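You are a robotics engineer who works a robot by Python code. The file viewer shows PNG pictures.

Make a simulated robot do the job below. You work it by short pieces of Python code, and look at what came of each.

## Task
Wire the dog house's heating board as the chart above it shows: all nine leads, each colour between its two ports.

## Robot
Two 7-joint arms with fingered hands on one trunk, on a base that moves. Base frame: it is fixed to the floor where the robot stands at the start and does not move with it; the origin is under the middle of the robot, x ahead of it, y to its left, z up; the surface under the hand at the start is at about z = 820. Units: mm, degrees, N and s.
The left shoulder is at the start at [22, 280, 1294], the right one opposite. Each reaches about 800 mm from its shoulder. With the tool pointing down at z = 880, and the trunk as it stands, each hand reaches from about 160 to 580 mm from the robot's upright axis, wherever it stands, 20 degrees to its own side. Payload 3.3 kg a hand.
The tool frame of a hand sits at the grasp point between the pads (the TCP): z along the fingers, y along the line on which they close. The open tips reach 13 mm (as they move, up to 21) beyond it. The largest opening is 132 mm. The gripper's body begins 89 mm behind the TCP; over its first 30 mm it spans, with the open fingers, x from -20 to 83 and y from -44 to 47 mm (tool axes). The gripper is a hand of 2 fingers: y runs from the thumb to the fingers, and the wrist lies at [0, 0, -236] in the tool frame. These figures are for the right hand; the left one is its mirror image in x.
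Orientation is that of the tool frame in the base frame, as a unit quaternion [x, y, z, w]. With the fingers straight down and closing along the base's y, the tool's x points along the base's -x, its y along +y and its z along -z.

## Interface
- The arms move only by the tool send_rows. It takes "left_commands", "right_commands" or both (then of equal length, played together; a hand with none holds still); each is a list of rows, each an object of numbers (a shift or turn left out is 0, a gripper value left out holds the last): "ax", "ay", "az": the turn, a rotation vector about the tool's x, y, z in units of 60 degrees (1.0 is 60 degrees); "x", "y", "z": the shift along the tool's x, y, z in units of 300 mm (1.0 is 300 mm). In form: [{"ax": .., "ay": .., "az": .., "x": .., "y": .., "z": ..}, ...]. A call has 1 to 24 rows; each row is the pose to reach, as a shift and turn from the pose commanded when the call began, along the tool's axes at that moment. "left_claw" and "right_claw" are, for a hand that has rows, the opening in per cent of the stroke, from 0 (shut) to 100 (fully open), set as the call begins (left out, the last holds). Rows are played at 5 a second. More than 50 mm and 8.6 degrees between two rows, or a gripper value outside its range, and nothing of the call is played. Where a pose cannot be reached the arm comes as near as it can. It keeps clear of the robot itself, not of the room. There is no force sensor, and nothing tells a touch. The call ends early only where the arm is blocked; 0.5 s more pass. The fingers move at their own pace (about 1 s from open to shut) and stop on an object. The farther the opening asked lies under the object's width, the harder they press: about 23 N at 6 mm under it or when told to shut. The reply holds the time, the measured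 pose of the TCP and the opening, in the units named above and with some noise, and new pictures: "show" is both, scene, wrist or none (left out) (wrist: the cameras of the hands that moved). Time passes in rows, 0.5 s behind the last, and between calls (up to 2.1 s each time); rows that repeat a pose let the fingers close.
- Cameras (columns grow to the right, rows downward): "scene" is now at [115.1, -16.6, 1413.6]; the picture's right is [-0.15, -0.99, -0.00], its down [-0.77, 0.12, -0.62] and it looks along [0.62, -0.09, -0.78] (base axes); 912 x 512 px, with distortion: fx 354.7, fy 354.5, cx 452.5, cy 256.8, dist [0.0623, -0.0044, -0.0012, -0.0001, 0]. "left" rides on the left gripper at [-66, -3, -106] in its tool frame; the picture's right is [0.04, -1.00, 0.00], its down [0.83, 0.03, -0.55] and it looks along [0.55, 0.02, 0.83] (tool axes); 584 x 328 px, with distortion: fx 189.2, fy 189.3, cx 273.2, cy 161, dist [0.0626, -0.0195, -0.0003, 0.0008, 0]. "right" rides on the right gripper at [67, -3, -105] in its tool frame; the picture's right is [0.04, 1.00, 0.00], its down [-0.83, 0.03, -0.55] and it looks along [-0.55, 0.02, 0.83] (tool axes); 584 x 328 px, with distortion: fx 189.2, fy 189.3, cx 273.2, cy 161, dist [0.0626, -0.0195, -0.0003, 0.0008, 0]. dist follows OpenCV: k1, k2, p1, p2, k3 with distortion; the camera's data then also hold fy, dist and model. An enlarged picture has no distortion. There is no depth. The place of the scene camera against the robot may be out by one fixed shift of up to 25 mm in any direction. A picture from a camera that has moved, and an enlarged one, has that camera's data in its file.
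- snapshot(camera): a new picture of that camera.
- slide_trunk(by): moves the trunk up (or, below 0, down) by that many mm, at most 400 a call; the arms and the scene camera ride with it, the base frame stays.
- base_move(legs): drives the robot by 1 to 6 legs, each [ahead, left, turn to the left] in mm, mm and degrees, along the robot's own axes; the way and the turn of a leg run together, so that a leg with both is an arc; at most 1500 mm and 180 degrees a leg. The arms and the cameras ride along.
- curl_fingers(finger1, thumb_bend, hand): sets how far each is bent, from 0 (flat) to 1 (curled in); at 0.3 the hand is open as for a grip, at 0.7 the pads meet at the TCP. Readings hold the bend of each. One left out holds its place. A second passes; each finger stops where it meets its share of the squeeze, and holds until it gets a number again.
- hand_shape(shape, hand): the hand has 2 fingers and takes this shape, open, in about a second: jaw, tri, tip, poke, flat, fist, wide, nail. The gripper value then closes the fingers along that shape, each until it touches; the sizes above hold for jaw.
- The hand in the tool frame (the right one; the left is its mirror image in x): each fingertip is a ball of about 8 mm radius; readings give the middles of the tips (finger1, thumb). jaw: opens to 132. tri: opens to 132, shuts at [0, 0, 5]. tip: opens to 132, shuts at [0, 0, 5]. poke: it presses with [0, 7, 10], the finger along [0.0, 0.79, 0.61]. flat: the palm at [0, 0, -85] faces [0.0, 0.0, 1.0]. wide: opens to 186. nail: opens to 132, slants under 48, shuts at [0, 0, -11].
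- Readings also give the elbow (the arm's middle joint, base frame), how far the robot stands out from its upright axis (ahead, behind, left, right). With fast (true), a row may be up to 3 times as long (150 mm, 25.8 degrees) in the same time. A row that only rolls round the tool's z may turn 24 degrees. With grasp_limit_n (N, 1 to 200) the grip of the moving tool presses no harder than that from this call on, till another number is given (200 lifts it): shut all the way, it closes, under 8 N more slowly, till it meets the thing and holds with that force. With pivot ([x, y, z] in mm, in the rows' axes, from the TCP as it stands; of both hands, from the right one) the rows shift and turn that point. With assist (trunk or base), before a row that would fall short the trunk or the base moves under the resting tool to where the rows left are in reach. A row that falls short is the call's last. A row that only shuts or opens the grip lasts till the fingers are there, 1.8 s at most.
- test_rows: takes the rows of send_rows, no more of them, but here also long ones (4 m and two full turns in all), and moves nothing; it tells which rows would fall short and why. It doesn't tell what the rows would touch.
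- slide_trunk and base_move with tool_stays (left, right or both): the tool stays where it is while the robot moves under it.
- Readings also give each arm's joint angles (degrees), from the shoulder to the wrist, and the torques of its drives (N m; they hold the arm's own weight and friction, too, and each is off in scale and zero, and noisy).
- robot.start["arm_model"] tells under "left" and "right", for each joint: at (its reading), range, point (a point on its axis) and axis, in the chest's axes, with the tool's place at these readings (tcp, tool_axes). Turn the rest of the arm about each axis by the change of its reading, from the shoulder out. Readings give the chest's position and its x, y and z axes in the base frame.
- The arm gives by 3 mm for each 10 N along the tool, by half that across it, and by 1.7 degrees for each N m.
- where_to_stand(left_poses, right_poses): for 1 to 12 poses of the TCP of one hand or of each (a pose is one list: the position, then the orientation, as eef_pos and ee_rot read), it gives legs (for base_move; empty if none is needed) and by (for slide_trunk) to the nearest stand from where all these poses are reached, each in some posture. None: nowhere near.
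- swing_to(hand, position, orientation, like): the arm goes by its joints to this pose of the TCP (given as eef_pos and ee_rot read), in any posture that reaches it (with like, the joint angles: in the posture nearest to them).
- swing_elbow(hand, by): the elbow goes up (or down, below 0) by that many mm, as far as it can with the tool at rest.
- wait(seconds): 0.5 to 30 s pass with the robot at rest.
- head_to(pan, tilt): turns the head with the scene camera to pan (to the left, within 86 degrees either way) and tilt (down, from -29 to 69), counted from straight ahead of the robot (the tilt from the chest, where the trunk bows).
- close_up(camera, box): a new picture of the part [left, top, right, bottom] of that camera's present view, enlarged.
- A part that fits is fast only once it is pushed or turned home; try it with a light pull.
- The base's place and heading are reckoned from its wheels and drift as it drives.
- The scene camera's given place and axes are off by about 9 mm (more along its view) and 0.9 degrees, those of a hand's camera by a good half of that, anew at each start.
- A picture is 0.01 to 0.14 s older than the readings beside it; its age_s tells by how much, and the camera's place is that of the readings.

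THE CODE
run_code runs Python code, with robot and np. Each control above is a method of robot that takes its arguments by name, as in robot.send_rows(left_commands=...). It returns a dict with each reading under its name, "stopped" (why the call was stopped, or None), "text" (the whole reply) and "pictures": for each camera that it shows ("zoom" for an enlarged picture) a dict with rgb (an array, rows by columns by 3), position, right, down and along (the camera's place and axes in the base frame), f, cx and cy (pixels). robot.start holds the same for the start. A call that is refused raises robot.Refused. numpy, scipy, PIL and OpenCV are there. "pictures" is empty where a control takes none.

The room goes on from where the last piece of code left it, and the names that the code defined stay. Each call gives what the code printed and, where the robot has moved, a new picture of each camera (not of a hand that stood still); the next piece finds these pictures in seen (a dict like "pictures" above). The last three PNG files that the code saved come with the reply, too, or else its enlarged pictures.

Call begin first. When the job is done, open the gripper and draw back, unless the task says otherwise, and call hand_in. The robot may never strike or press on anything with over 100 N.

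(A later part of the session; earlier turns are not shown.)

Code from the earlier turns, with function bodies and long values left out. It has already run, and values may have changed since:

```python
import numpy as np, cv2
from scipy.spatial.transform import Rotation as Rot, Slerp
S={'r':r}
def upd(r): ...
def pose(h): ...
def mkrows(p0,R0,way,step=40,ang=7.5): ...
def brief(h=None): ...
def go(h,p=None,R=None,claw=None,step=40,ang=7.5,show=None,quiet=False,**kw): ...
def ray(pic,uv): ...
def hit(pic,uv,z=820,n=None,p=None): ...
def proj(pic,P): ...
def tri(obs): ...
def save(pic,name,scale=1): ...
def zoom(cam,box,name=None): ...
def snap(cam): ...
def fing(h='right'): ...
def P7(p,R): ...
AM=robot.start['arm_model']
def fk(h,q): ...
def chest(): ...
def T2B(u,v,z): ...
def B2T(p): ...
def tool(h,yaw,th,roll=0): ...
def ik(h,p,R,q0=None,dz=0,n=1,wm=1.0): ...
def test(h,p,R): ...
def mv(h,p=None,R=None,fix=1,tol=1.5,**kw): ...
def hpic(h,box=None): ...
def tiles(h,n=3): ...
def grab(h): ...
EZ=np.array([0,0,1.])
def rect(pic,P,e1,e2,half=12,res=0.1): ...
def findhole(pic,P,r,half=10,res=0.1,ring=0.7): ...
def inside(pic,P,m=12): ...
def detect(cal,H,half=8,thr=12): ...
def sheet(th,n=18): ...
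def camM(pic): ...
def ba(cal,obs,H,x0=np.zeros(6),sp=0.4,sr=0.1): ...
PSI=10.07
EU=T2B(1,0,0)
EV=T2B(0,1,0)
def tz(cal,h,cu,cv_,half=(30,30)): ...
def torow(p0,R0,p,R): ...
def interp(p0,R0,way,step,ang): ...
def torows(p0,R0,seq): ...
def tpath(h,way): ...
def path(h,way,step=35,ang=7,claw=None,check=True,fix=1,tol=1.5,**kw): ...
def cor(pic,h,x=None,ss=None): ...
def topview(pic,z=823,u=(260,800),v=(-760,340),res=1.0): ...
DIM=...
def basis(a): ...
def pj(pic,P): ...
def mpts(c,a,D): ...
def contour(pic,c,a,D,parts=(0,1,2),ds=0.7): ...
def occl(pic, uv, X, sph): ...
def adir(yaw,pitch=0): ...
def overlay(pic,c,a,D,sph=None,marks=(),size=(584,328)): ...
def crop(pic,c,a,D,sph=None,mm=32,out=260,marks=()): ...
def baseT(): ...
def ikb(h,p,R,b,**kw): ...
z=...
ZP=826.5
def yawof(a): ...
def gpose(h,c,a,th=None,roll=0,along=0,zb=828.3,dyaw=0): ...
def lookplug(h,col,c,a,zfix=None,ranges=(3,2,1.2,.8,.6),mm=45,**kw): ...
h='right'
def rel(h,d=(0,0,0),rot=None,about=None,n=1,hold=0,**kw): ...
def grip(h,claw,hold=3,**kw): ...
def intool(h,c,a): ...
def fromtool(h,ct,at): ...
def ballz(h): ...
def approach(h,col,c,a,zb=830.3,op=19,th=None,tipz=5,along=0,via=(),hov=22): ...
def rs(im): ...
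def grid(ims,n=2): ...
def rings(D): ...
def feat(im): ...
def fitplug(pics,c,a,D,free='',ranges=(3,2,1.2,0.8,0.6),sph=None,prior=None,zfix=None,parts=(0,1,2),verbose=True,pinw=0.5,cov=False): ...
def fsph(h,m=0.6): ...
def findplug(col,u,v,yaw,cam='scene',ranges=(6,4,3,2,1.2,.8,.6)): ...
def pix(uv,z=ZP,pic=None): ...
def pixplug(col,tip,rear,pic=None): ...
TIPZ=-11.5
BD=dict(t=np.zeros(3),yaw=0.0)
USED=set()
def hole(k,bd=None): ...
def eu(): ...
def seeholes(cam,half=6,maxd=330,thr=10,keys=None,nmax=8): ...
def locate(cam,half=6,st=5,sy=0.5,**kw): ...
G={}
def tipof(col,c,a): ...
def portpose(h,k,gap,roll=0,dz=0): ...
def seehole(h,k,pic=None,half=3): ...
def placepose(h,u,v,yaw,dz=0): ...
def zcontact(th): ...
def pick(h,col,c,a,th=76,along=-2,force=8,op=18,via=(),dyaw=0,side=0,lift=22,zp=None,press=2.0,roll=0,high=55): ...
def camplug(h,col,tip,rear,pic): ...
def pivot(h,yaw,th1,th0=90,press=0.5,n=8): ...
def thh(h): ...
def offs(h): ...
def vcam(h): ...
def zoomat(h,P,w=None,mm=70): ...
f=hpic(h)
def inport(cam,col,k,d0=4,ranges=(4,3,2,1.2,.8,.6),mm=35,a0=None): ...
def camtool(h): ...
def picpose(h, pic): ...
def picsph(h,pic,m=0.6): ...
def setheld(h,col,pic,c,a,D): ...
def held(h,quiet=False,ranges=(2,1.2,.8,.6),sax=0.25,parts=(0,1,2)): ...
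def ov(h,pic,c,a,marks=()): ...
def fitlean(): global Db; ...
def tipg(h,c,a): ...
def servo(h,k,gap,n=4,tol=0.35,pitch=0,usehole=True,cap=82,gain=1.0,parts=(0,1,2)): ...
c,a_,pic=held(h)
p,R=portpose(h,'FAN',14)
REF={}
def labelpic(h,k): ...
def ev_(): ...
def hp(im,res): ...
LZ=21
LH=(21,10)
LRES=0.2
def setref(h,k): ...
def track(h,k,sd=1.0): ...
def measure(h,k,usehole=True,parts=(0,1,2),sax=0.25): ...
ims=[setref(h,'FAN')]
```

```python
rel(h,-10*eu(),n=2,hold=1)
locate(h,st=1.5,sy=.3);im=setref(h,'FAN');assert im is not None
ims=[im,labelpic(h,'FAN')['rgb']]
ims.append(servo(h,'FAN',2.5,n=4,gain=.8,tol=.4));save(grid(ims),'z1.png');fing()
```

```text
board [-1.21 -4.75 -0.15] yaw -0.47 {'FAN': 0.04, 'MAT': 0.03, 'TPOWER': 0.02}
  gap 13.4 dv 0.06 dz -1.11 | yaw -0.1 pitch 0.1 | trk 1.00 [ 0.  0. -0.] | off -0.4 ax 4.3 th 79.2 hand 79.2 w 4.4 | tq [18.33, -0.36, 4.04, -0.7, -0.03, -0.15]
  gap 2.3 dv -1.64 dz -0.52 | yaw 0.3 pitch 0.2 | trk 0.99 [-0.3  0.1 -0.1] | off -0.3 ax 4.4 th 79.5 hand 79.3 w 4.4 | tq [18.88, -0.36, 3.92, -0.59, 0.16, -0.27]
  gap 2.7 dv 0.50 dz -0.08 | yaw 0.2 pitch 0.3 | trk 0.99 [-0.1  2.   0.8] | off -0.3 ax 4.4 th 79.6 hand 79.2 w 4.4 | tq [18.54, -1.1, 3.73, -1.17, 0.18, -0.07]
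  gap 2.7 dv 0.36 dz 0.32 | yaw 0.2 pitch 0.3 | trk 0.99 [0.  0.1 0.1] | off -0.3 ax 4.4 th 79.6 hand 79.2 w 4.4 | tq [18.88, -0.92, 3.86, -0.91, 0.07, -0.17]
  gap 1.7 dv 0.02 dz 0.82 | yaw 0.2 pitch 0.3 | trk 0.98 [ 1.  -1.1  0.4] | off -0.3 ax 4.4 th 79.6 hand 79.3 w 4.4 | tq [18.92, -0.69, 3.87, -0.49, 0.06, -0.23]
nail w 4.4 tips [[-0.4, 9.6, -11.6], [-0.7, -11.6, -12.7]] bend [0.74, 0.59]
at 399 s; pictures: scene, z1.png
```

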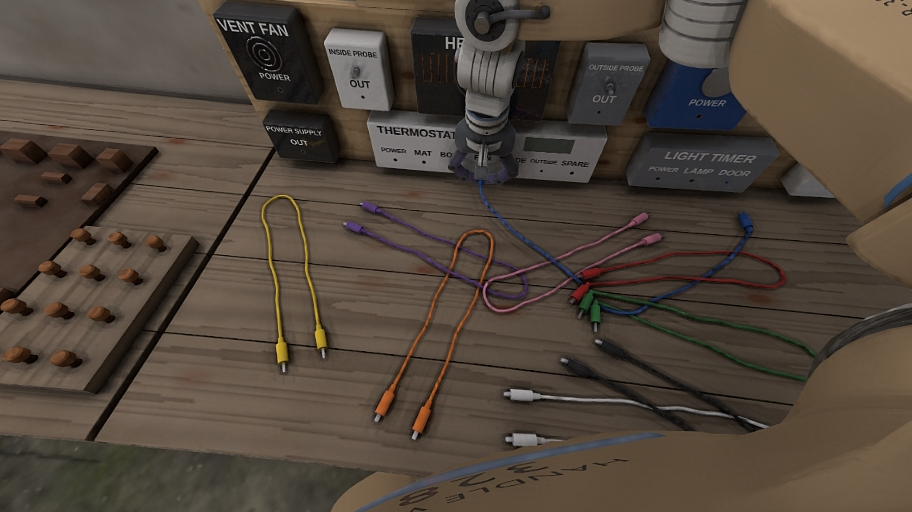

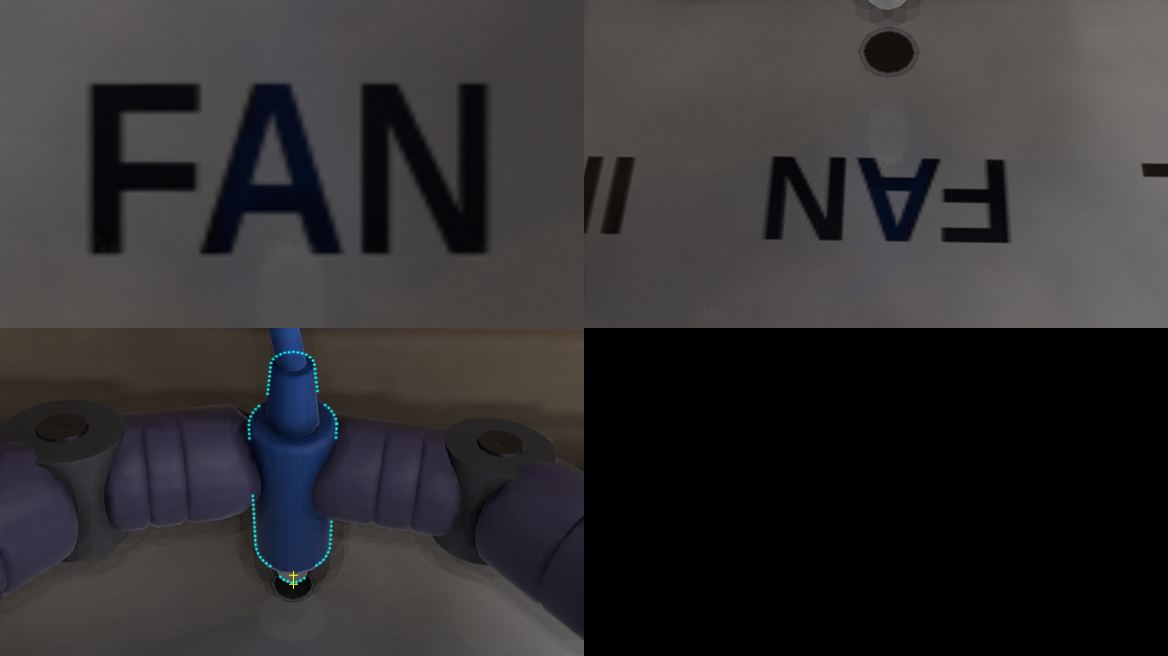

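```python
def jac(h,P):
    q=S['r'][h+'_joint angles'];c,C=chest();m=AM[h];R=np.eye(3);t=np.zeros(3);J=[];Pc=C.T@(P-c)
    for i in range(7):
        a=np.array(m['axis'][i]);p=np.array(m['point'][i]);J.append(C@np.cross(R@a,Pc-(R@p+t))/1000)
        Ri=Rot.from_rotvec(a/np.linalg.norm(a)*np.radians(q[i]-m['at'][i])).as_matrix();t=R@(p-Ri@p)+t;R=R@Ri
    return np.array(J)
def force(h,tq0,P):
    w=1/np.array([.6,.45,.25,.4,.15,.12,.05]);return B2T(np.linalg.lstsq(jac(h,P)*w[:,None],(np.array(S['r'][h+'_joint torques'])-tq0)*w,rcond=None)[0])
c,a_,t,P,pic=measure(h,'FAN');tq0=np.array(S['r'][h+'_joint torques']);ims=[]
for i in range(7):
    d=P-t;gap=d@eu();lat=d-gap*eu()
    rel(h,2.2*eu()+(0.7*lat if gap>-1 else 0),n=2,hold=1)
    c,a_,t,P,pic=measure(h,'FAN',parts=(0,2),sax=1.0);F_=force(h,tq0,t);print('   F',F_);ims.append(ov(h,pic,c,a_,marks=[P,t]))
    if F_[0]>16 or offs(h)[1]<1.5:break
save(grid(ims),'z1.png')
```

```text
gap 1.8 dv -0.01 dz 0.68 | yaw 0.2 pitch 0.2 | trk 0.99 [ 0.1 -0.  -0.1] | off -0.3 ax 4.4 th 79.5 hand 79.3 w 4.4 | tq [18.92, -0.69, 3.87, -0.49, 0.06, -0.23]
  gap -0.7 dv 0.76 dz 0.04 | yaw 0.3 pitch 1.8 | trk 0.98 [-0.5 -0.  -1.1] | off 0.8 ax 5.3 th 81.1 hand 79.2 w 4.4 | tq [18.55, -0.84, 3.74, -1.39, 0.21, -0.21]
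   F [ 0.89  0.49 -1.5 ]
  gap -1.5 dv -0.14 dz 0.67 | yaw 0.6 pitch 0.5 | trk 0.96 [0.4 0.5 1. ] | off 0.7 ax 5.1 th 79.8 hand 79.3 w 4.2 | tq [19.76, -0.73, 3.69, -1.7, 0.22, -0.44]
   F [ 1.53  0.21 -0.17]
  gap -3.1 dv -0.11 dz 0.78 | yaw 0.7 pitch -0.2 | trk 0.95 [ 0.2 -0.7  0.3] | off 0.5 ax 4.8 th 79.0 hand 79.3 w 4.2 | tq [21.17, -0.37, 3.66, -2.86, 0.37, -1.17]
   F [ 4.43 -0.07  1.09]
  gap -4.4 dv -0.18 dz 0.81 | yaw 1.0 pitch 0.3 | trk 0.97 [ 0.1  0.9 -1. ] | off 0.6 ax 4.6 th 79.7 hand 79.3 w 4.2 | tq [21.08, 0.42, 3.55, -3.51, 0.69, -1.77]
   F [ 7.61  0.24 -0.17]
  gap -5.5 dv -0.18 dz 0.70 | yaw 0.3 pitch 1.2 | trk 0.97 [-1.4 -0.   1.1] | off 0.6 ax 4.2 th 80.6 hand 79.4 w 4.2 | tq [23.11, 0.75, 3.35, -4.64, 1.5, -2.81]
   F [12.96  1.25 -0.43]
  gap -8.8 dv 0.01 dz 0.75 | yaw -0.1 pitch 0.6 | trk 0.97 [-0.1 -0.5 -0.3] | off 0.5 ax 4.2 th 80.0 hand 79.4 w 4.2 | tq [22.86, 0.88, 3.55, -3.53, 0.93, -2.1]
   F [8.66 0.07 1.81]
  gap -9.7 dv 0.14 dz 0.81 | yaw -0.6 pitch -0.0 | trk 0.98 [-0.1 -0.3 -1.5] | off 0.5 ax 4.1 th 79.4 hand 79.5 w 4.2 | tq [23.19, 0.4, 3.49, -4.61, 1.46, -2.51]
   F [11.4   1.15  0.54]
at 408 s; pictures: scene, right, z1.png
```

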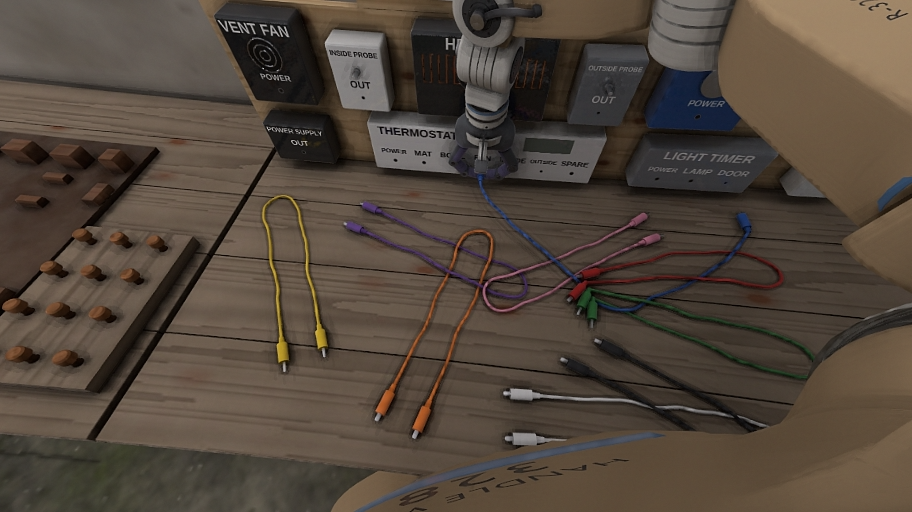

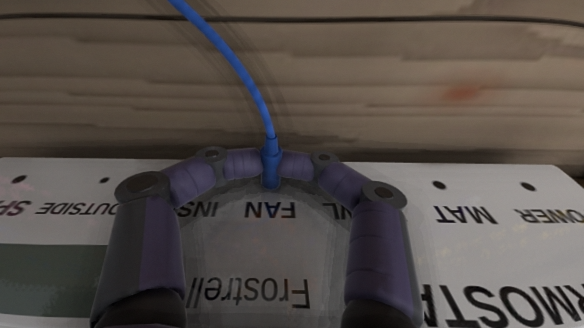

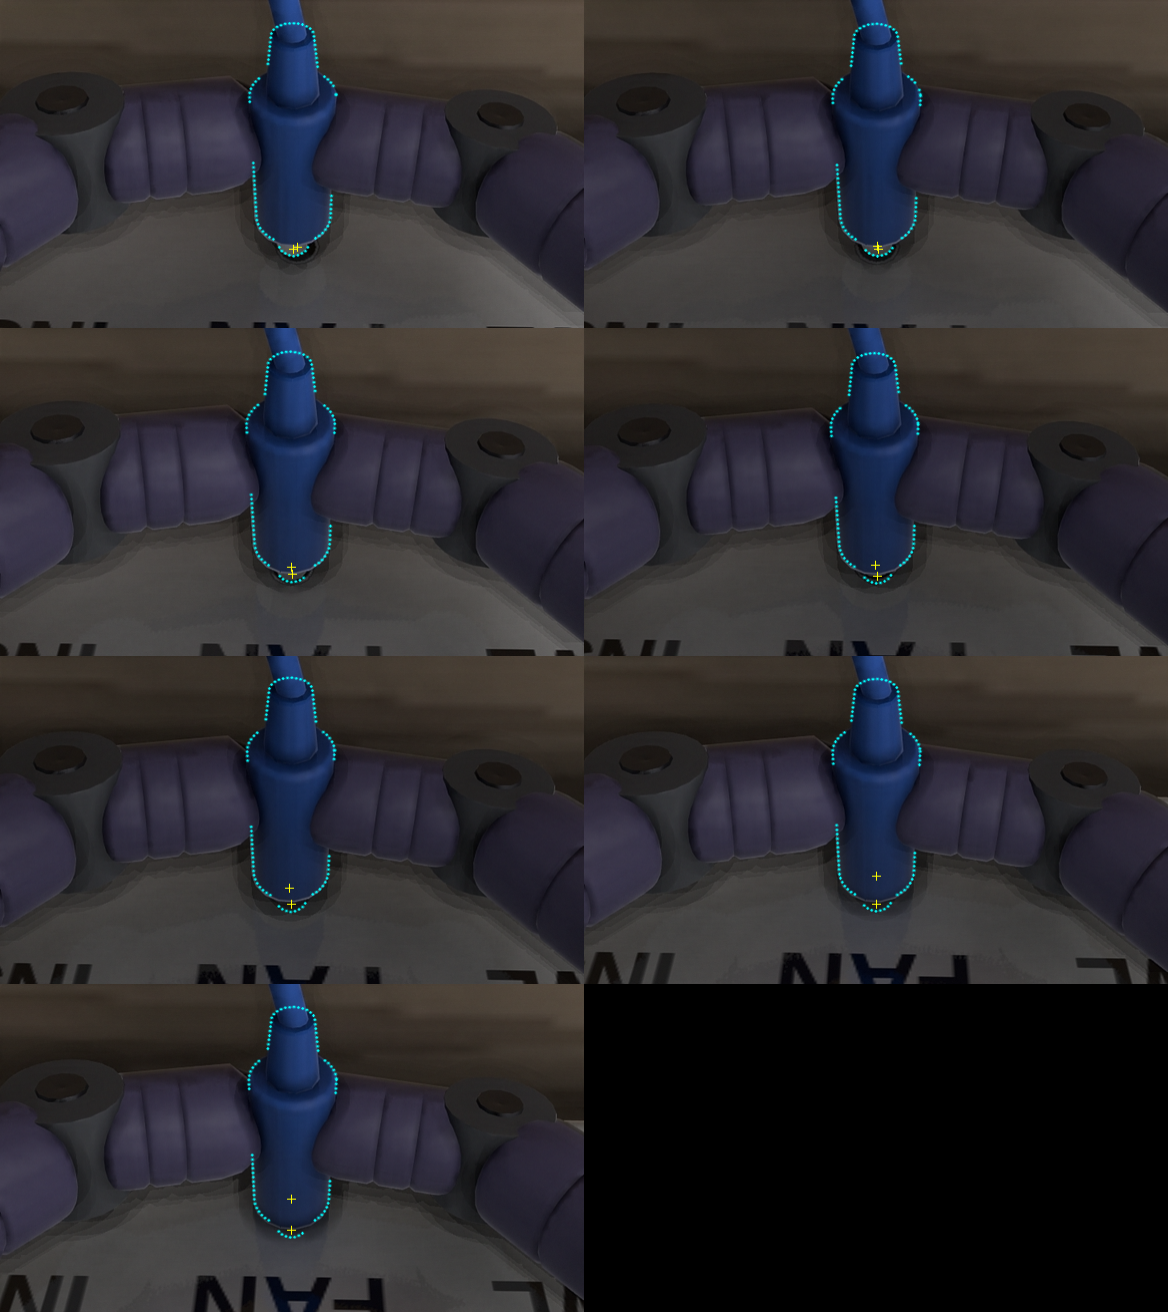

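```python
for i in range(2):
    rel(h,1.5*eu(),n=2,hold=1);c,a_,t,P,pic=measure(h,'FAN',parts=(0,2),sax=1.0);F_=force(h,tq0,t);print('   F',F_)
    if F_[0]>17:break
for d in (5,3,2):
    rel(h,-d*eu(),n=2,hold=1);c,a_,t,P,pic=measure(h,'FAN',parts=(0,2),sax=1.0);F_=force(h,tq0,t);print('   F',F_)
    if F_[0]<-2:break
rel(h,1.5*eu(),n=1,hold=1)
grip(h,16,hold=3);USED.add('FAN')
rel(h,-12*eu()+[0,0,22],n=3)
path(h,[(T2B(690,-205,885),tool(h,PSI+55,70))],step=15,ang=5,claw=40);rel(h,hold=2);locate(h)
c,a_,g,im,p=inport(h,'blue','FAN',d0=0.5,mm=30);c,a_,g,im2,p2=inport('scene','blue','FAN',d0=0.5,mm=20)
save(grid([im,p['rgb'],im2,p2['rgb']]),'z1.png')
```

```text
gap -10.0 dv 0.10 dz 0.77 | yaw -0.0 pitch 0.0 | trk 0.98 [0.6 0.9 0. ] | off 0.3 ax 3.5 th 79.6 hand 79.4 w 4.2 | tq [23.87, 1.54, 2.9, -6.34, 1.89, -3.56]
   F [16.84  0.94 -0.89]
  gap -10.2 dv 0.07 dz 0.81 | yaw -0.0 pitch 0.2 | trk 0.99 [-0. -0. -0.] | off 0.5 ax 3.5 th 79.7 hand 79.4 w 4.2 | tq [25.06, 1.32, 3.22, -6.83, 2.37, -3.92]
   F [18.61  1.85  0.04]
  gap -10.0 dv 0.09 dz 0.78 | yaw 0.0 pitch -0.1 | trk 0.98 [-0.1 -0.3  0.3] | off 0.4 ax 4.1 th 79.4 hand 79.4 w 4.2 | tq [22.46, 0.42, 3.87, -2.65, 0.59, -1.52]
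   F [ 5.34 -0.26  3.12]
  gap -10.0 dv 0.05 dz 0.78 | yaw 0.0 pitch -0.2 | trk 0.98 [ 0.6 -0.3  0.3] | off 0.6 ax 4.9 th 79.2 hand 79.3 w 3.7 | tq [19.57, -0.67, 3.96, 0.25, -0.55, 0.58]
   F [-4.57 -1.22  2.83]
board [-1.48 -4.23  0.36] yaw -0.53 {'SPARE': 0.04, 'INSIDE': 0.12, 'BOWL': 0.08, 'MAT': 0.07}
blue FAN body-face gap -0.9 yaw -1.1 pitch 1.0
blue FAN body-face gap -0.7 yaw 0.4 pitch -0.1
at 419 s; pictures: scene, right, z1.png
```

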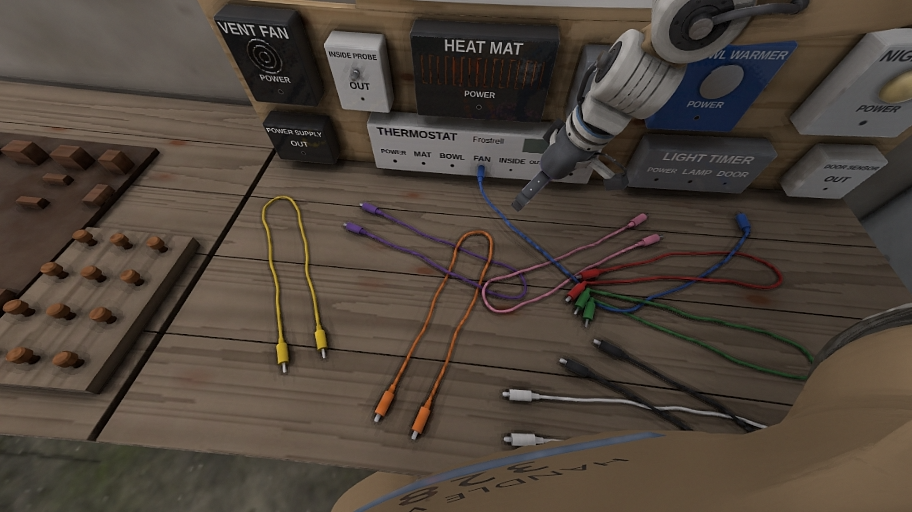

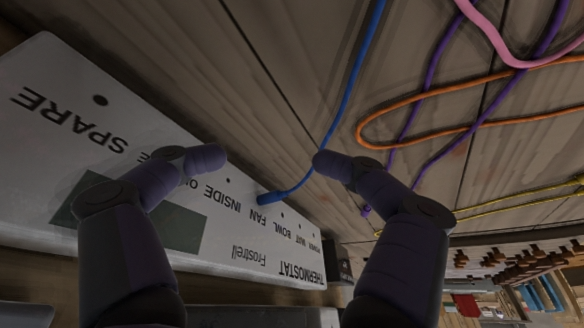

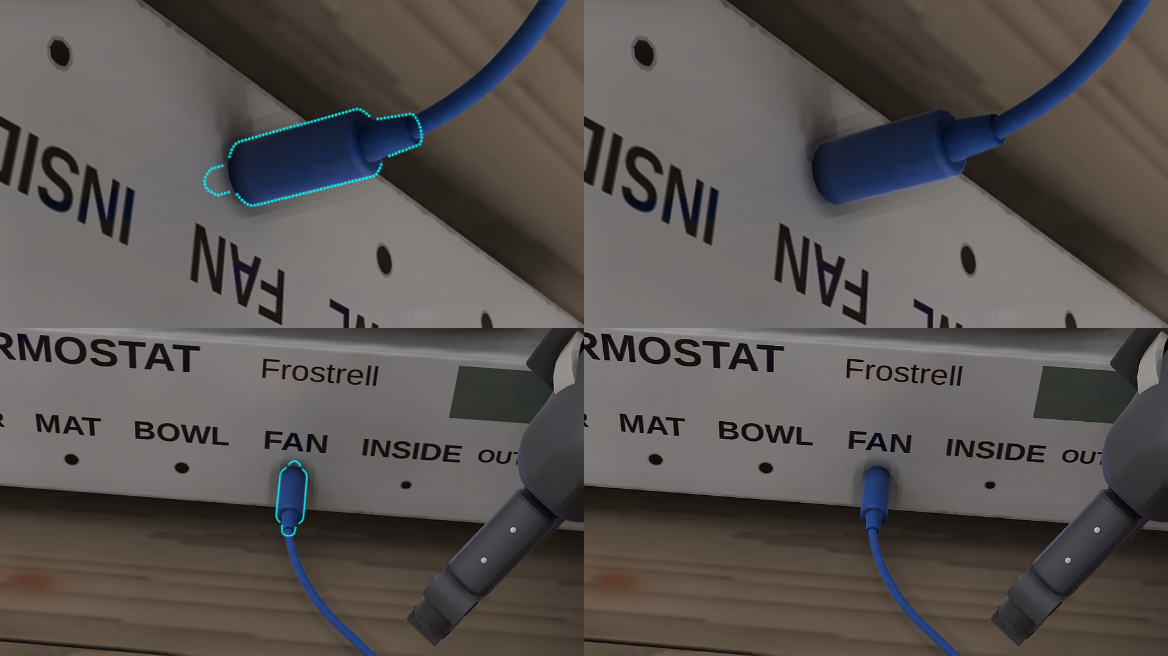

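```python
path(h,[(T2B(560,-380,930),tool(h,PSI+10,80))],claw=100);rel(h,hold=2)
f=cor(hpic(h),h);save(f,'z1.png',2)
z=zoomat(h,T2B(520,-360,825),mm=110);save(z,'z2.png',2)
```

```text
NOT IN REACH: right hand would fall short: row 4 (row 4: joint 4, 5 at its end (1 is at the shoulder); short by 33.0 mm and 7.0 degrees; the last pose is in reach with the trunk moved by 50.0 mm; with assist the robot looks for a place from which the rows are in reach)
right fingertips at the last pose, as now bent (base frame): [[604.0, -245.0, 938.0], [628.0, -310.0, 938.0]]
Traceback (most recent call last):
  File "code72", line 2, in <module>
    path(h,[(T2B(560,-380,930),tool(h,PSI+10,80))],claw=100);rel(h,hold=2)
    ~~~~^^^^^^^^^^^^^^^^^^^^^^^^^^^^^^^^^^^^^^^^^^^^^^^^^^^^
  File "code23", line 23, in path
    if not ok: print('NOT IN REACH:',t);raise RuntimeError('reach')
                                        ^^^^^^^^^^^^^^^^^^^^^^^^^^^
RuntimeError: reach
at 419 s; pictures: scene
```

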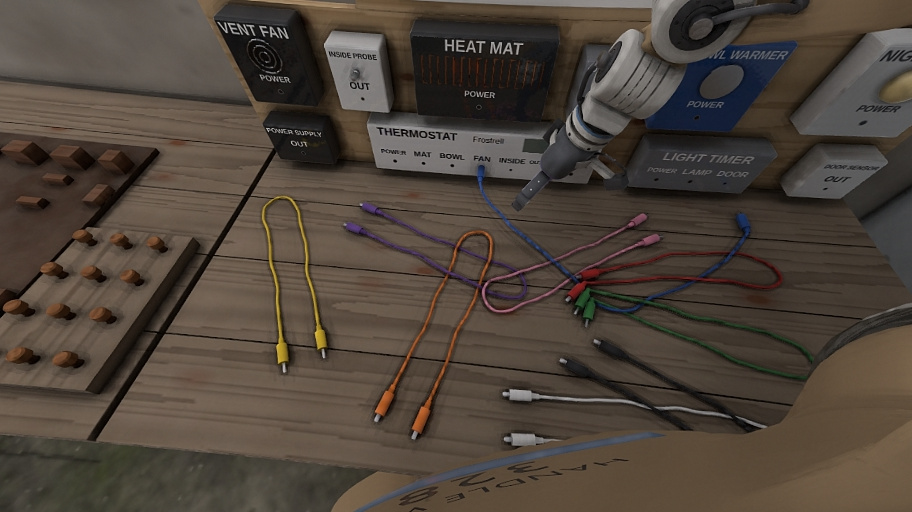

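```python
path(h,[(T2B(650,-190,940),tool(h,PSI+35,75))],claw=100)
upd(robot.base_move(legs=[[0,0,-22]]));print(baseT());brief()
upd(robot.head_to(pan=-18,tilt=56))
path(h,[(T2B(560,-380,930),tool(h,PSI+10,80))]);rel(h,hold=2);locate(h,half=9)
z=zoomat(h,T2B(520,-380,825),mm=130);save(z,'z2.png',2)
```

```text
right at [669.7 -73.9 938. ] err [-3.51 -0.48 -2.  ] ang err 0.3 w 132.0
(np.float64(139.97740243784492), np.float64(-123.98522817962471), 10.030000000000001)
left pos [328.2, 379.9, 1018.8] rot [0.975, 0.178, 0.129, -0.02] w 131.8 J [149.8, 69.3, -126.4, 135.2, -83.2, 13.3, 62.9] elb [71.8, 445.5, 1294.9]
right pos [644.0, -263.0, 939.4] rot [-0.2, 0.971, 0.026, 0.127] w 132.0 J [114.6, 51.4, -112.5, 120.8, -72.7, -3.4, 64.6] elb [530.3, -486.5, 1271.4]
t 422.5 stopped None chest [166.6, -97.0, 1198.0] xyh [159.5, -97.6, 20.1]
board [-0.74 -0.58  1.04] yaw -0.51 {'LPOWER': 0.03}
at 426 s; pictures: scene, right, left, z2.png
```

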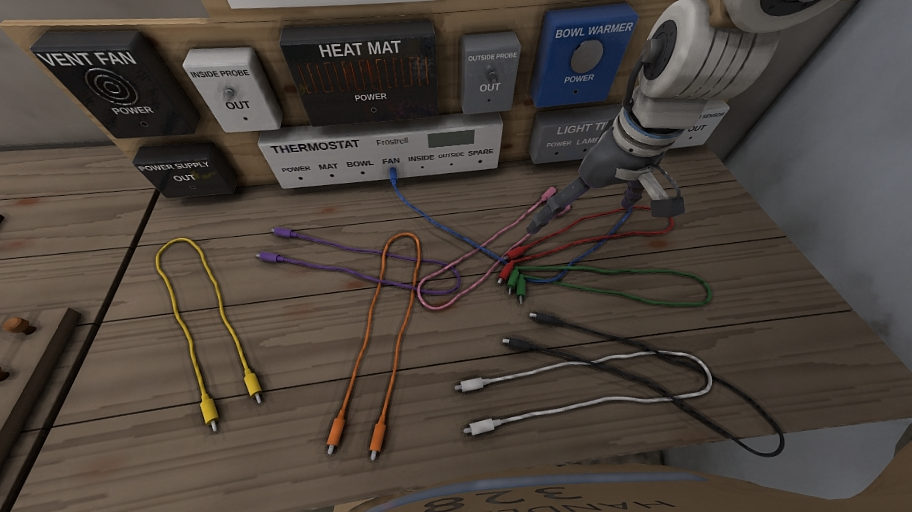

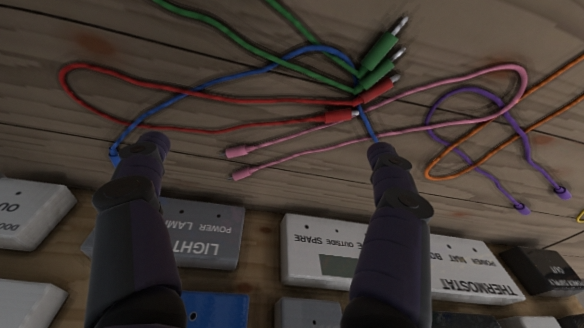

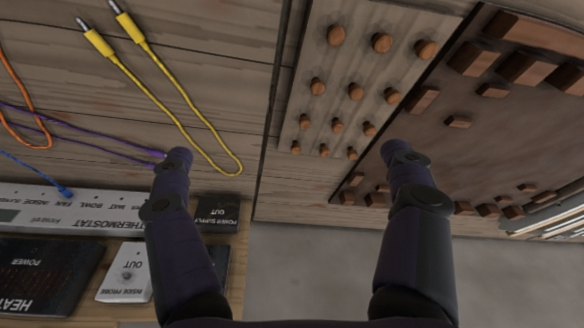

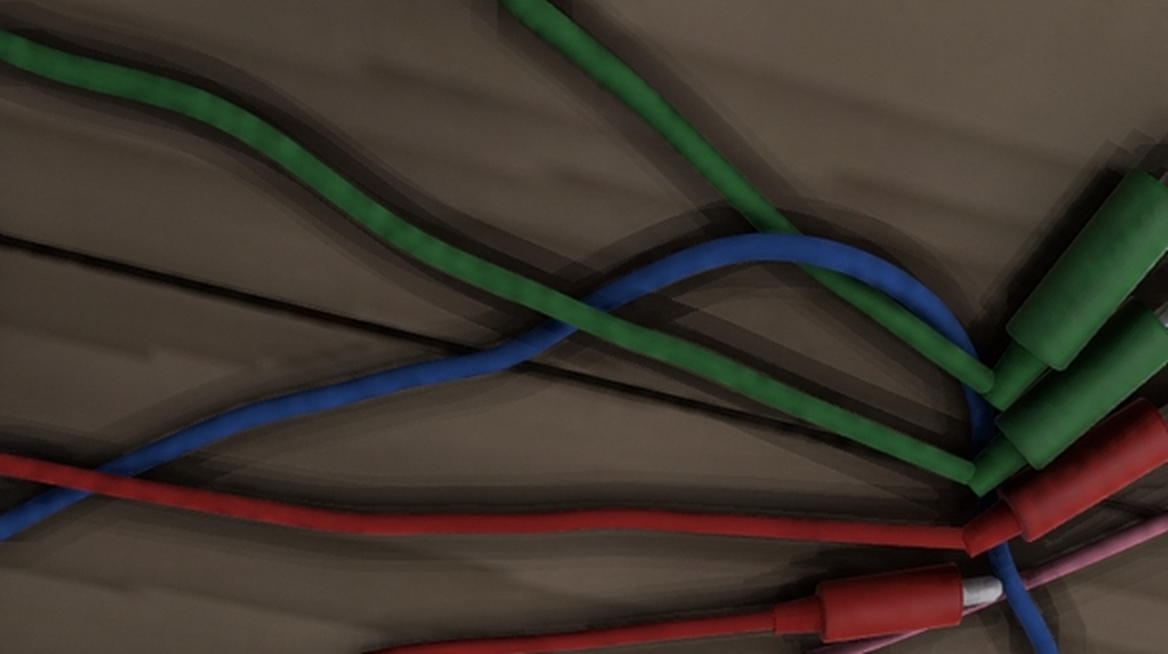

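```python
def tv(pic,u,v,res=0.25,z=825,step=20):
    im,pts=rect(pic,T2B(np.mean(u),np.mean(v),z),-EV,-EU,((v[1]-v[0])/2,(u[1]-u[0])/2),res);im=np.ascontiguousarray(np.clip(im*1.5,0,255).astype(np.uint8))
    for vv in range(int(np.ceil(v[0]/step))*step,v[1]+1,step):
        x=int((v[1]-vv)/res);cv2.putText(im,str(vv),(x-15,14),0,0.42,(0,255,255),1)
        for uu in range(int(np.ceil(u[0]/step))*step,u[1]+1,step):cv2.circle(im,(x,int((u[1]-uu)/res)),1,(0,255,255),-1)
    for uu in range(int(np.ceil(u[0]/step))*step,u[1]+1,step):cv2.putText(im,str(uu),(2,int((u[1]-uu)/res)+4),0,0.42,(0,255,255),1)
    return im
path(h,[(T2B(560,-560,1000),tool(h,PSI,75))])
z=zoomat('scene',T2B(550,-400,825),mm=220);save(tv(z,(420,720),(-660,-220),0.4),'z1.png')
```

```text
NOT IN REACH: right hand would fall short: row 4 (row 4: joint 3, 5 at its end (1 is at the shoulder); short by 5.0 mm and 0.0 degrees; another posture of the arm reaches the last pose; with assist the robot looks for a place from which the rows are in reach)
right fingertips at the last pose, as now bent (base frame): [[638.0, -382.0, 994.0], [664.0, -529.0, 995.0]]
Traceback (most recent call last):
  File "code74", line 9, in <module>
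    path(h,[(T2B(560,-560,1000),tool(h,PSI,75))])
    ~~~~^^^^^^^^^^^^^^^^^^^^^^^^^^^^^^^^^^^^^^^^^
  File "code23", line 23, in path
    if not ok: print('NOT IN REACH:',t);raise RuntimeError('reach')
                                        ^^^^^^^^^^^^^^^^^^^^^^^^^^^
RuntimeError: reach
at 426 s; pictures: scene
```

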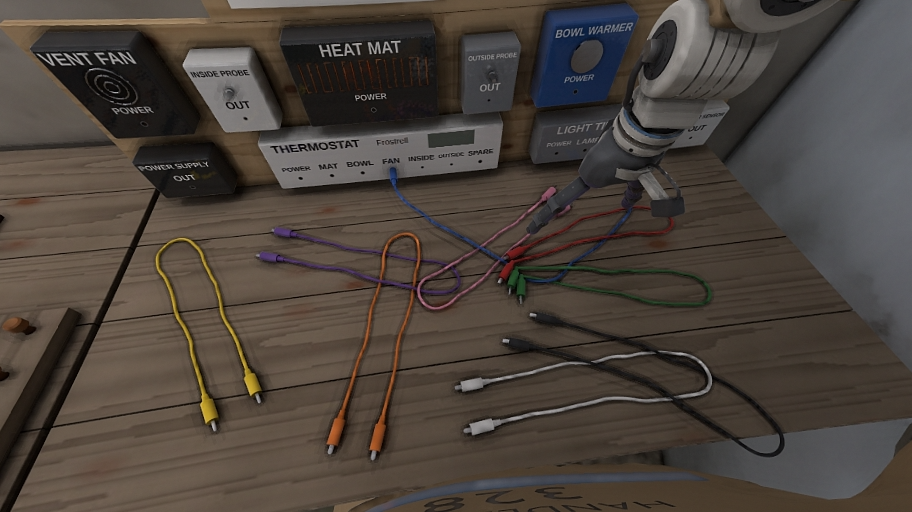

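```python
path(h,[(T2B(590,-570,1010),tool(h,PSI+15,65))],claw=25)
z=zoomat('scene',T2B(550,-400,825),mm=220);save(tv(z,(420,720),(-660,-220),0.4),'z1.png')
```

```text
NOT IN REACH: right hand would fall short: row 4 (row 4: joint 1, 3, 5 at its end (1 is at the shoulder); short by 6.0 mm and 1.0 degrees; another posture of the arm reaches the last pose; with assist the robot looks for a place from which the rows are in reach)
right fingertips at the last pose, as now bent (base frame): [[651.0, -392.0, 1004.0], [714.0, -527.0, 1005.0]]
Traceback (most recent call last):
  File "code75", line 2, in <module>
    path(h,[(T2B(590,-570,1010),tool(h,PSI+15,65))],claw=25)
    ~~~~^^^^^^^^^^^^^^^^^^^^^^^^^^^^^^^^^^^^^^^^^^^^^^^^^^^^
  File "code23", line 23, in path
    if not ok: print('NOT IN REACH:',t);raise RuntimeError('reach')
                                        ^^^^^^^^^^^^^^^^^^^^^^^^^^^
RuntimeError: reach
at 426 s; pictures: scene
```

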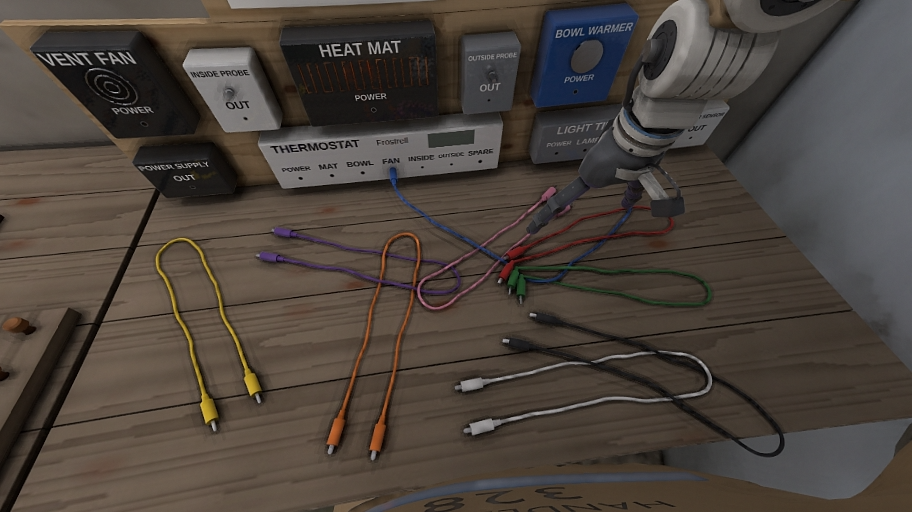

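```python
upd(robot.base_move(legs=[[0,0,-10]]));print(baseT());brief()
path(h,[(T2B(490,-540,1040),tool(h,PSI,70))],claw=25)
upd(robot.head_to(pan=-12,tilt=56));locate('scene',half=9,keys=['MAT','SPARE','LPOWER','LDOOR','heat','warmer','supply'])
z=zoomat('scene',T2B(550,-420,825),mm=220);save(tv(z,(420,740),(-660,-220),0.4),'z1.png')
```

```text
(np.float64(139.3323215429649), np.float64(-125.90196254803908), -0.16999999999999993)
left pos [408.8, 344.0, 1018.3] rot [0.987, 0.095, 0.131, -0.01] w 131.8 J [150.0, 69.3, -126.3, 135.2, -83.4, 13.6, 62.8] elb [169.3, 453.9, 1293.4]
right pos [580.4, -353.3, 927.6] rot [-0.086, 0.992, 0.007, 0.087] w 132.0 J [116.7, 51.4, -115.8, 123.7, -73.2, 0.2, 70.2] elb [457.0, -548.6, 1274.6]
t 426.8 stopped None chest [168.2, -98.0, 1197.1] xyh [159.2, -99.6, 9.9]
board [ 0.38  0.81 -0.08] yaw 0.02 {'heat': 0.42, 'warmer': 0.13, 'SPARE': 0.2, 'MAT': 0.08, 'LPOWER': 0.12, 'LDOOR': 0.3, 'supply': 0.29}
at 430 s; pictures: scene, right, left, z1.png
```

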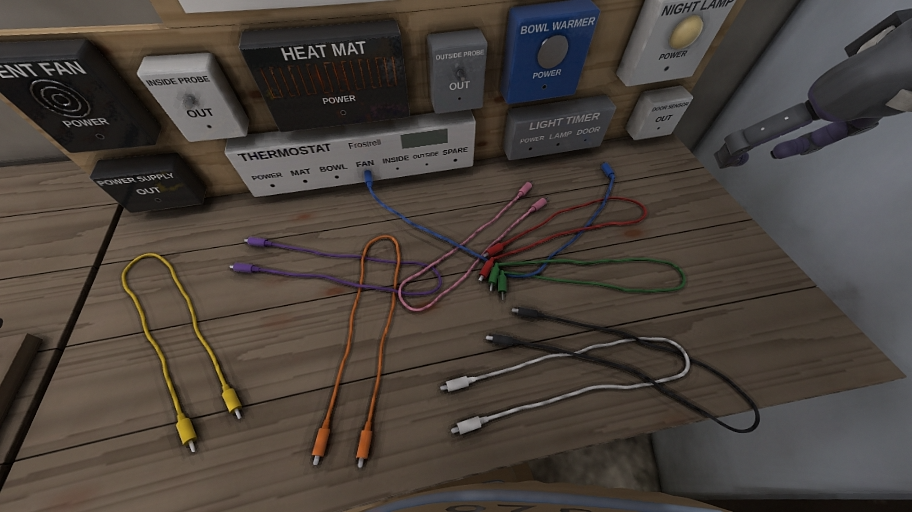

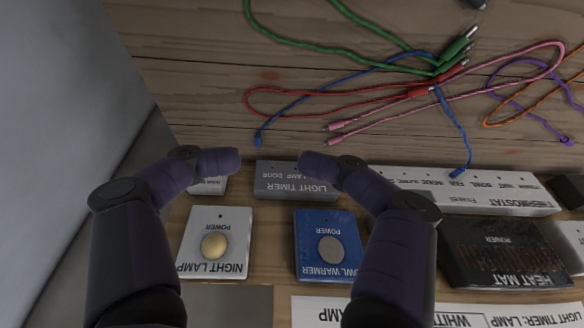

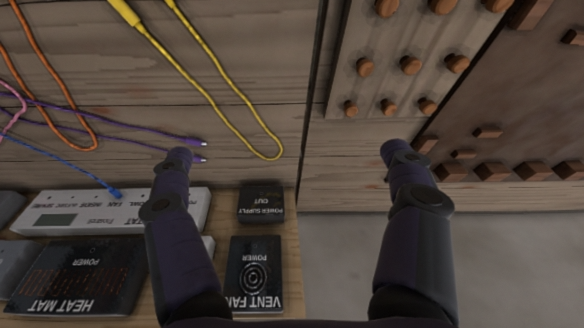

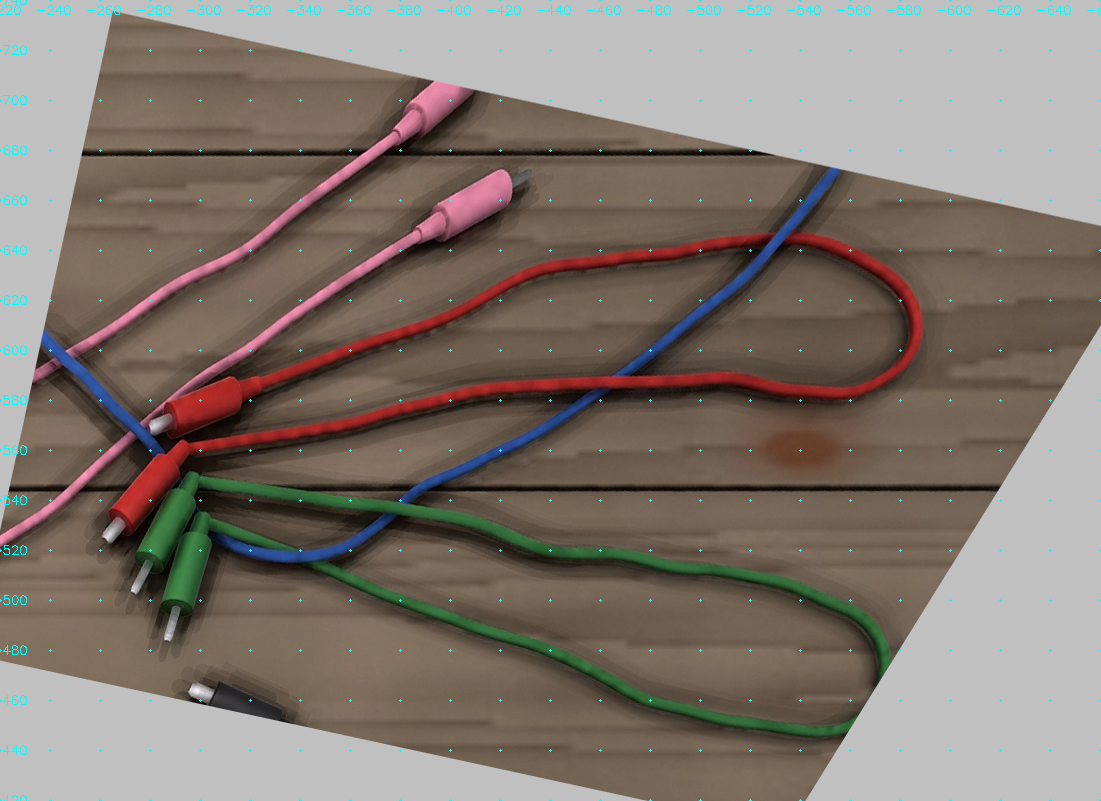

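```python
def look2(h,col,c,a,zp,ranges=(3,2,1.2,.8,.6),free='',D=None,pitchfree=False,verbose=True):
    pic=zoomat(h,c,mm=52);sph=picsph(h,pic);D=D or DIM[col]
    kw=dict(prior=lambda cc,aa:[(cc[2]-zp-13*abs(aa[2]))/0.1,aa[2]/0.15]) if pitchfree else dict(zfix=zp)
    c,a,D=fitplug([pic],c,a,D,sph=sph,ranges=ranges,free=free,verbose=verbose,**kw)
    return c,a,D,pic,overlay(pic,c,a,D,sph)
def gp(h,c,a,th,along,dyaw=0,side=0,zp=ZP,flip=False):
    ah=adir(yawof(a));R=tool(h,PSI+yawof(a)+dyaw+(180 if flip else 0),th);b=np.array(c)+along*ah+side*np.cross(EZ,ah);b[2]=zcontact(th)+zp-ZP
    return b-TIPZ*R.apply([0,0,1]),R
def to(h,p,R,n=3,hold=1,**kw):
    p0,R0=pose(h);return rel(h,p-p0,R*R0.inv(),n=n,hold=hold,**kw)
c,a_,im0=findplug('green',511,-295,165)
p,R=gp(h,c,a_,90,27,flip=True)
path(h,[(T2B(500,-350,930),tool(h,PSI-10,85)),(p+[0,0,30],R)],claw=17);rel(h,hold=2);fing()
c,a_,D,pic,im1=look2(h,'green',c,a_,ZP,pitchfree=True)
p,R=gp(h,c,a_,90,27,flip=True,side=0)
to(h,p+[0,0,1],R,n=4);im2=zoomat(h,c,mm=70)['rgb']
p,R=gp(h,c,a_,90,4,flip=True);to(h,p+[0,0,.5],R,n=6)
c,a_,D,pic,im3=look2(h,'green',c,a_,ZP,pitchfree=True,ranges=(5,4,3,2,1.2,.8))
save(grid([im0,im1,im2,im3]),'z1.png')
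```

```text
fit c [ 509.67 -293.94  826.5 ] yaw 164.0 pitch -0.1 {} n 195 inl 0.98
nail w 20.8 tips [[-0.7, 18.8, -11.1], [0.0, -21.0, -11.4]] bend [0.69, 0.53]
fit c [ 510.15 -293.25  826.77] yaw 164.1 pitch -1.0 {} n 192 inl 0.98
fit c [ 517.51 -296.2   827.13] yaw 163.2 pitch -2.5 {} n 193 inl 0.82
at 438 s; pictures: scene, right, z1.png
```

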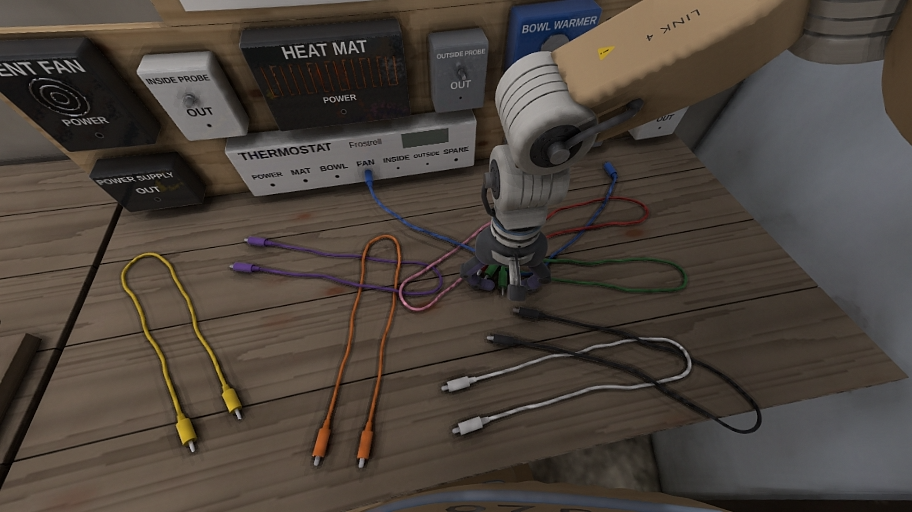

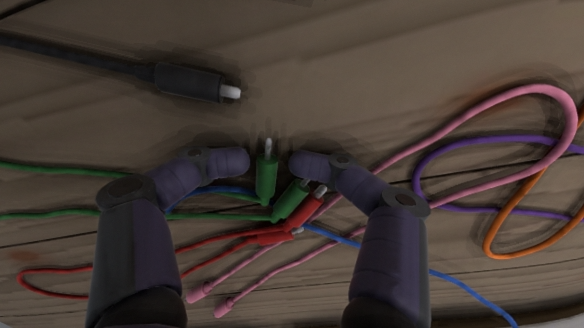

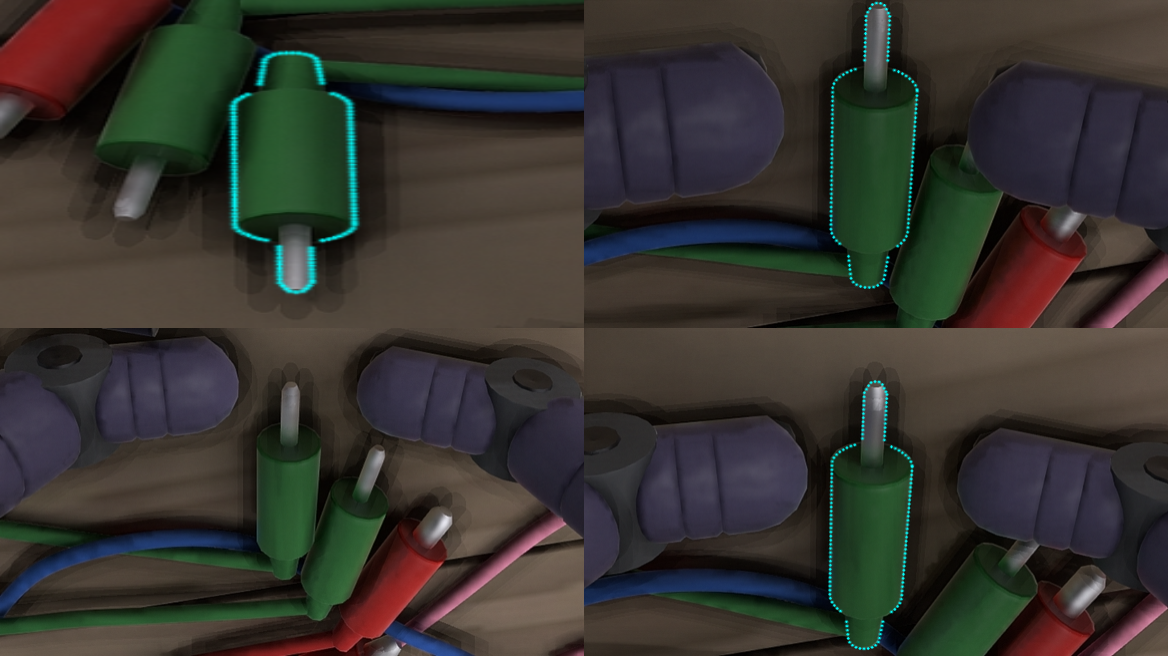

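```python
for i in range(2):
    p,R=gp(h,c,a_,90,0,flip=True);to(h,p+[0,0,-.5*i],R,n=4)
    c,a_,D,pic,im3=look2(h,'green',c,a_,ZP,pitchfree=True,ranges=(5,4,3,2,1.2,.8));setheld(h,'green',pic,c,a_,D);print(offs(h),G[h]['ct'])
    if offs(h)[1]>-7:break
rel(h,[0,0,-2],hold=1)
grip(h,0,hold=4,grasp_limit_n=12)
c,a_,D,pic,im4=look2(h,'green',c,a_,ZP,pitchfree=True);setheld(h,'green',pic,c,a_,D)
rel(h,[0,0,25],n=4,hold=1);c,a_,pic=held(h)
save(grid([im3,im4,ov(h,pic,c,a_)]),'z1.png')
```

```text
fit c [ 516.87 -292.19  826.88] yaw 154.6 pitch -1.5 {} n 186 inl 0.82
(np.float64(2.3633394726290997), np.float64(0.6934849960998837)) [ 0.26  2.5  -9.1 ]
fit c [ 514.72 -295.29  826.77] yaw 161.3 pitch -1.1 {} n 145 inl 0.93
  held: off 1.3 ax 2.1 y -0.0 th 81.5 yawrel 2.1 w 8.6
at 443 s; pictures: scene, right, z1.png
```

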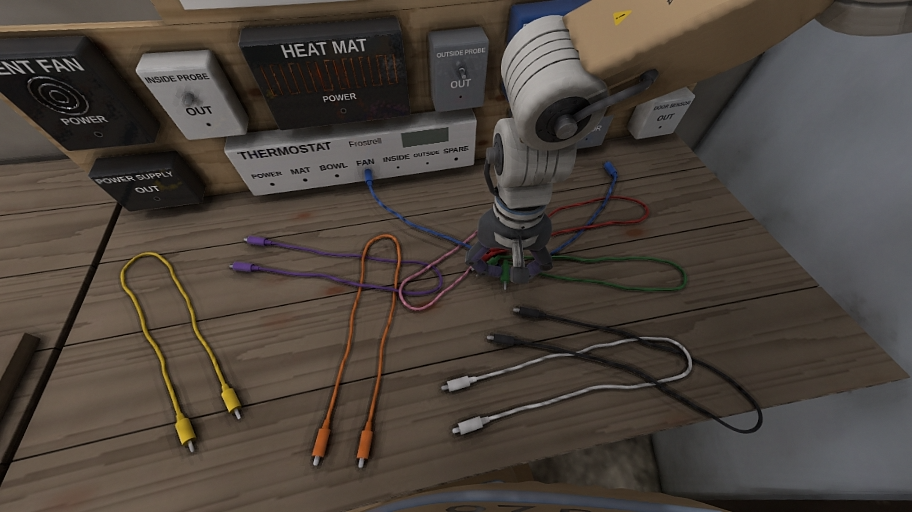

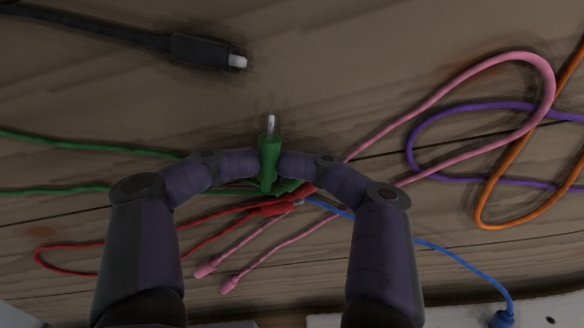

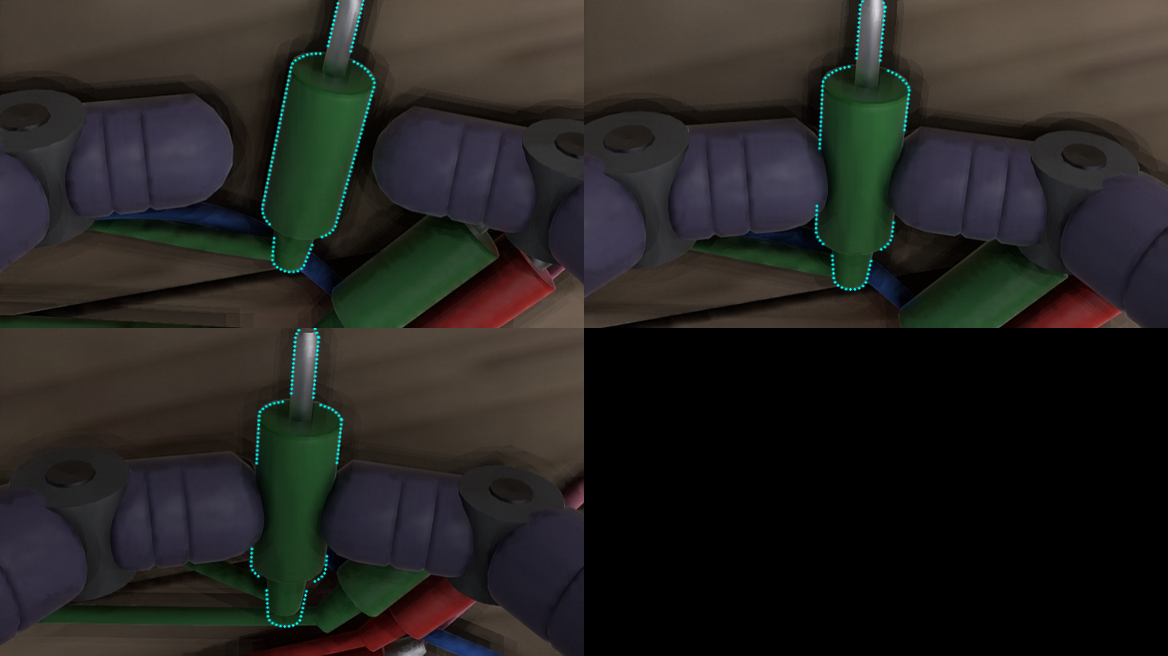

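```python
def place(h,u,v,yaw,via=(),flip=False,dz=2.0,lift=35,step=25,op=17):
    g=G[h];R0=tool(h,PSI+yaw+(180 if flip else 0),86);a0=R0.apply(g['at']);ad=adir(yaw)
    dy=yawof(ad)-yawof(a0);R=Rot.from_euler('z',(dy+180)%360-180,degrees=True)*R0
    p=T2B(u,v,ZP+dz)-R.apply(g['ct']);b=p+R.apply([0,0,TIPZ]);p[2]+=max(0,zcontact(86)+0.8-b[2])
    path(h,list(via)+[(p+[0,0,25],R),(p,R)],step=step,ang=7,fix=0);rel(h,hold=1)
    w=S['r'][h+'_width'];print('placing, w',w)
    grip(h,op,hold=2);rel(h,[0,0,lift],n=3)
place(h,488,-268,135,flip=True)
path(h,[(T2B(490,-480,1010),tool(h,PSI,72))])
z=zoomat('scene',T2B(530,-330,825),mm=170);save(tv(z,(420,640),(-480,-180),0.3),'z1.png')
```

```text
placing, w 8.6
at 452 s; pictures: scene, right, z1.png
```

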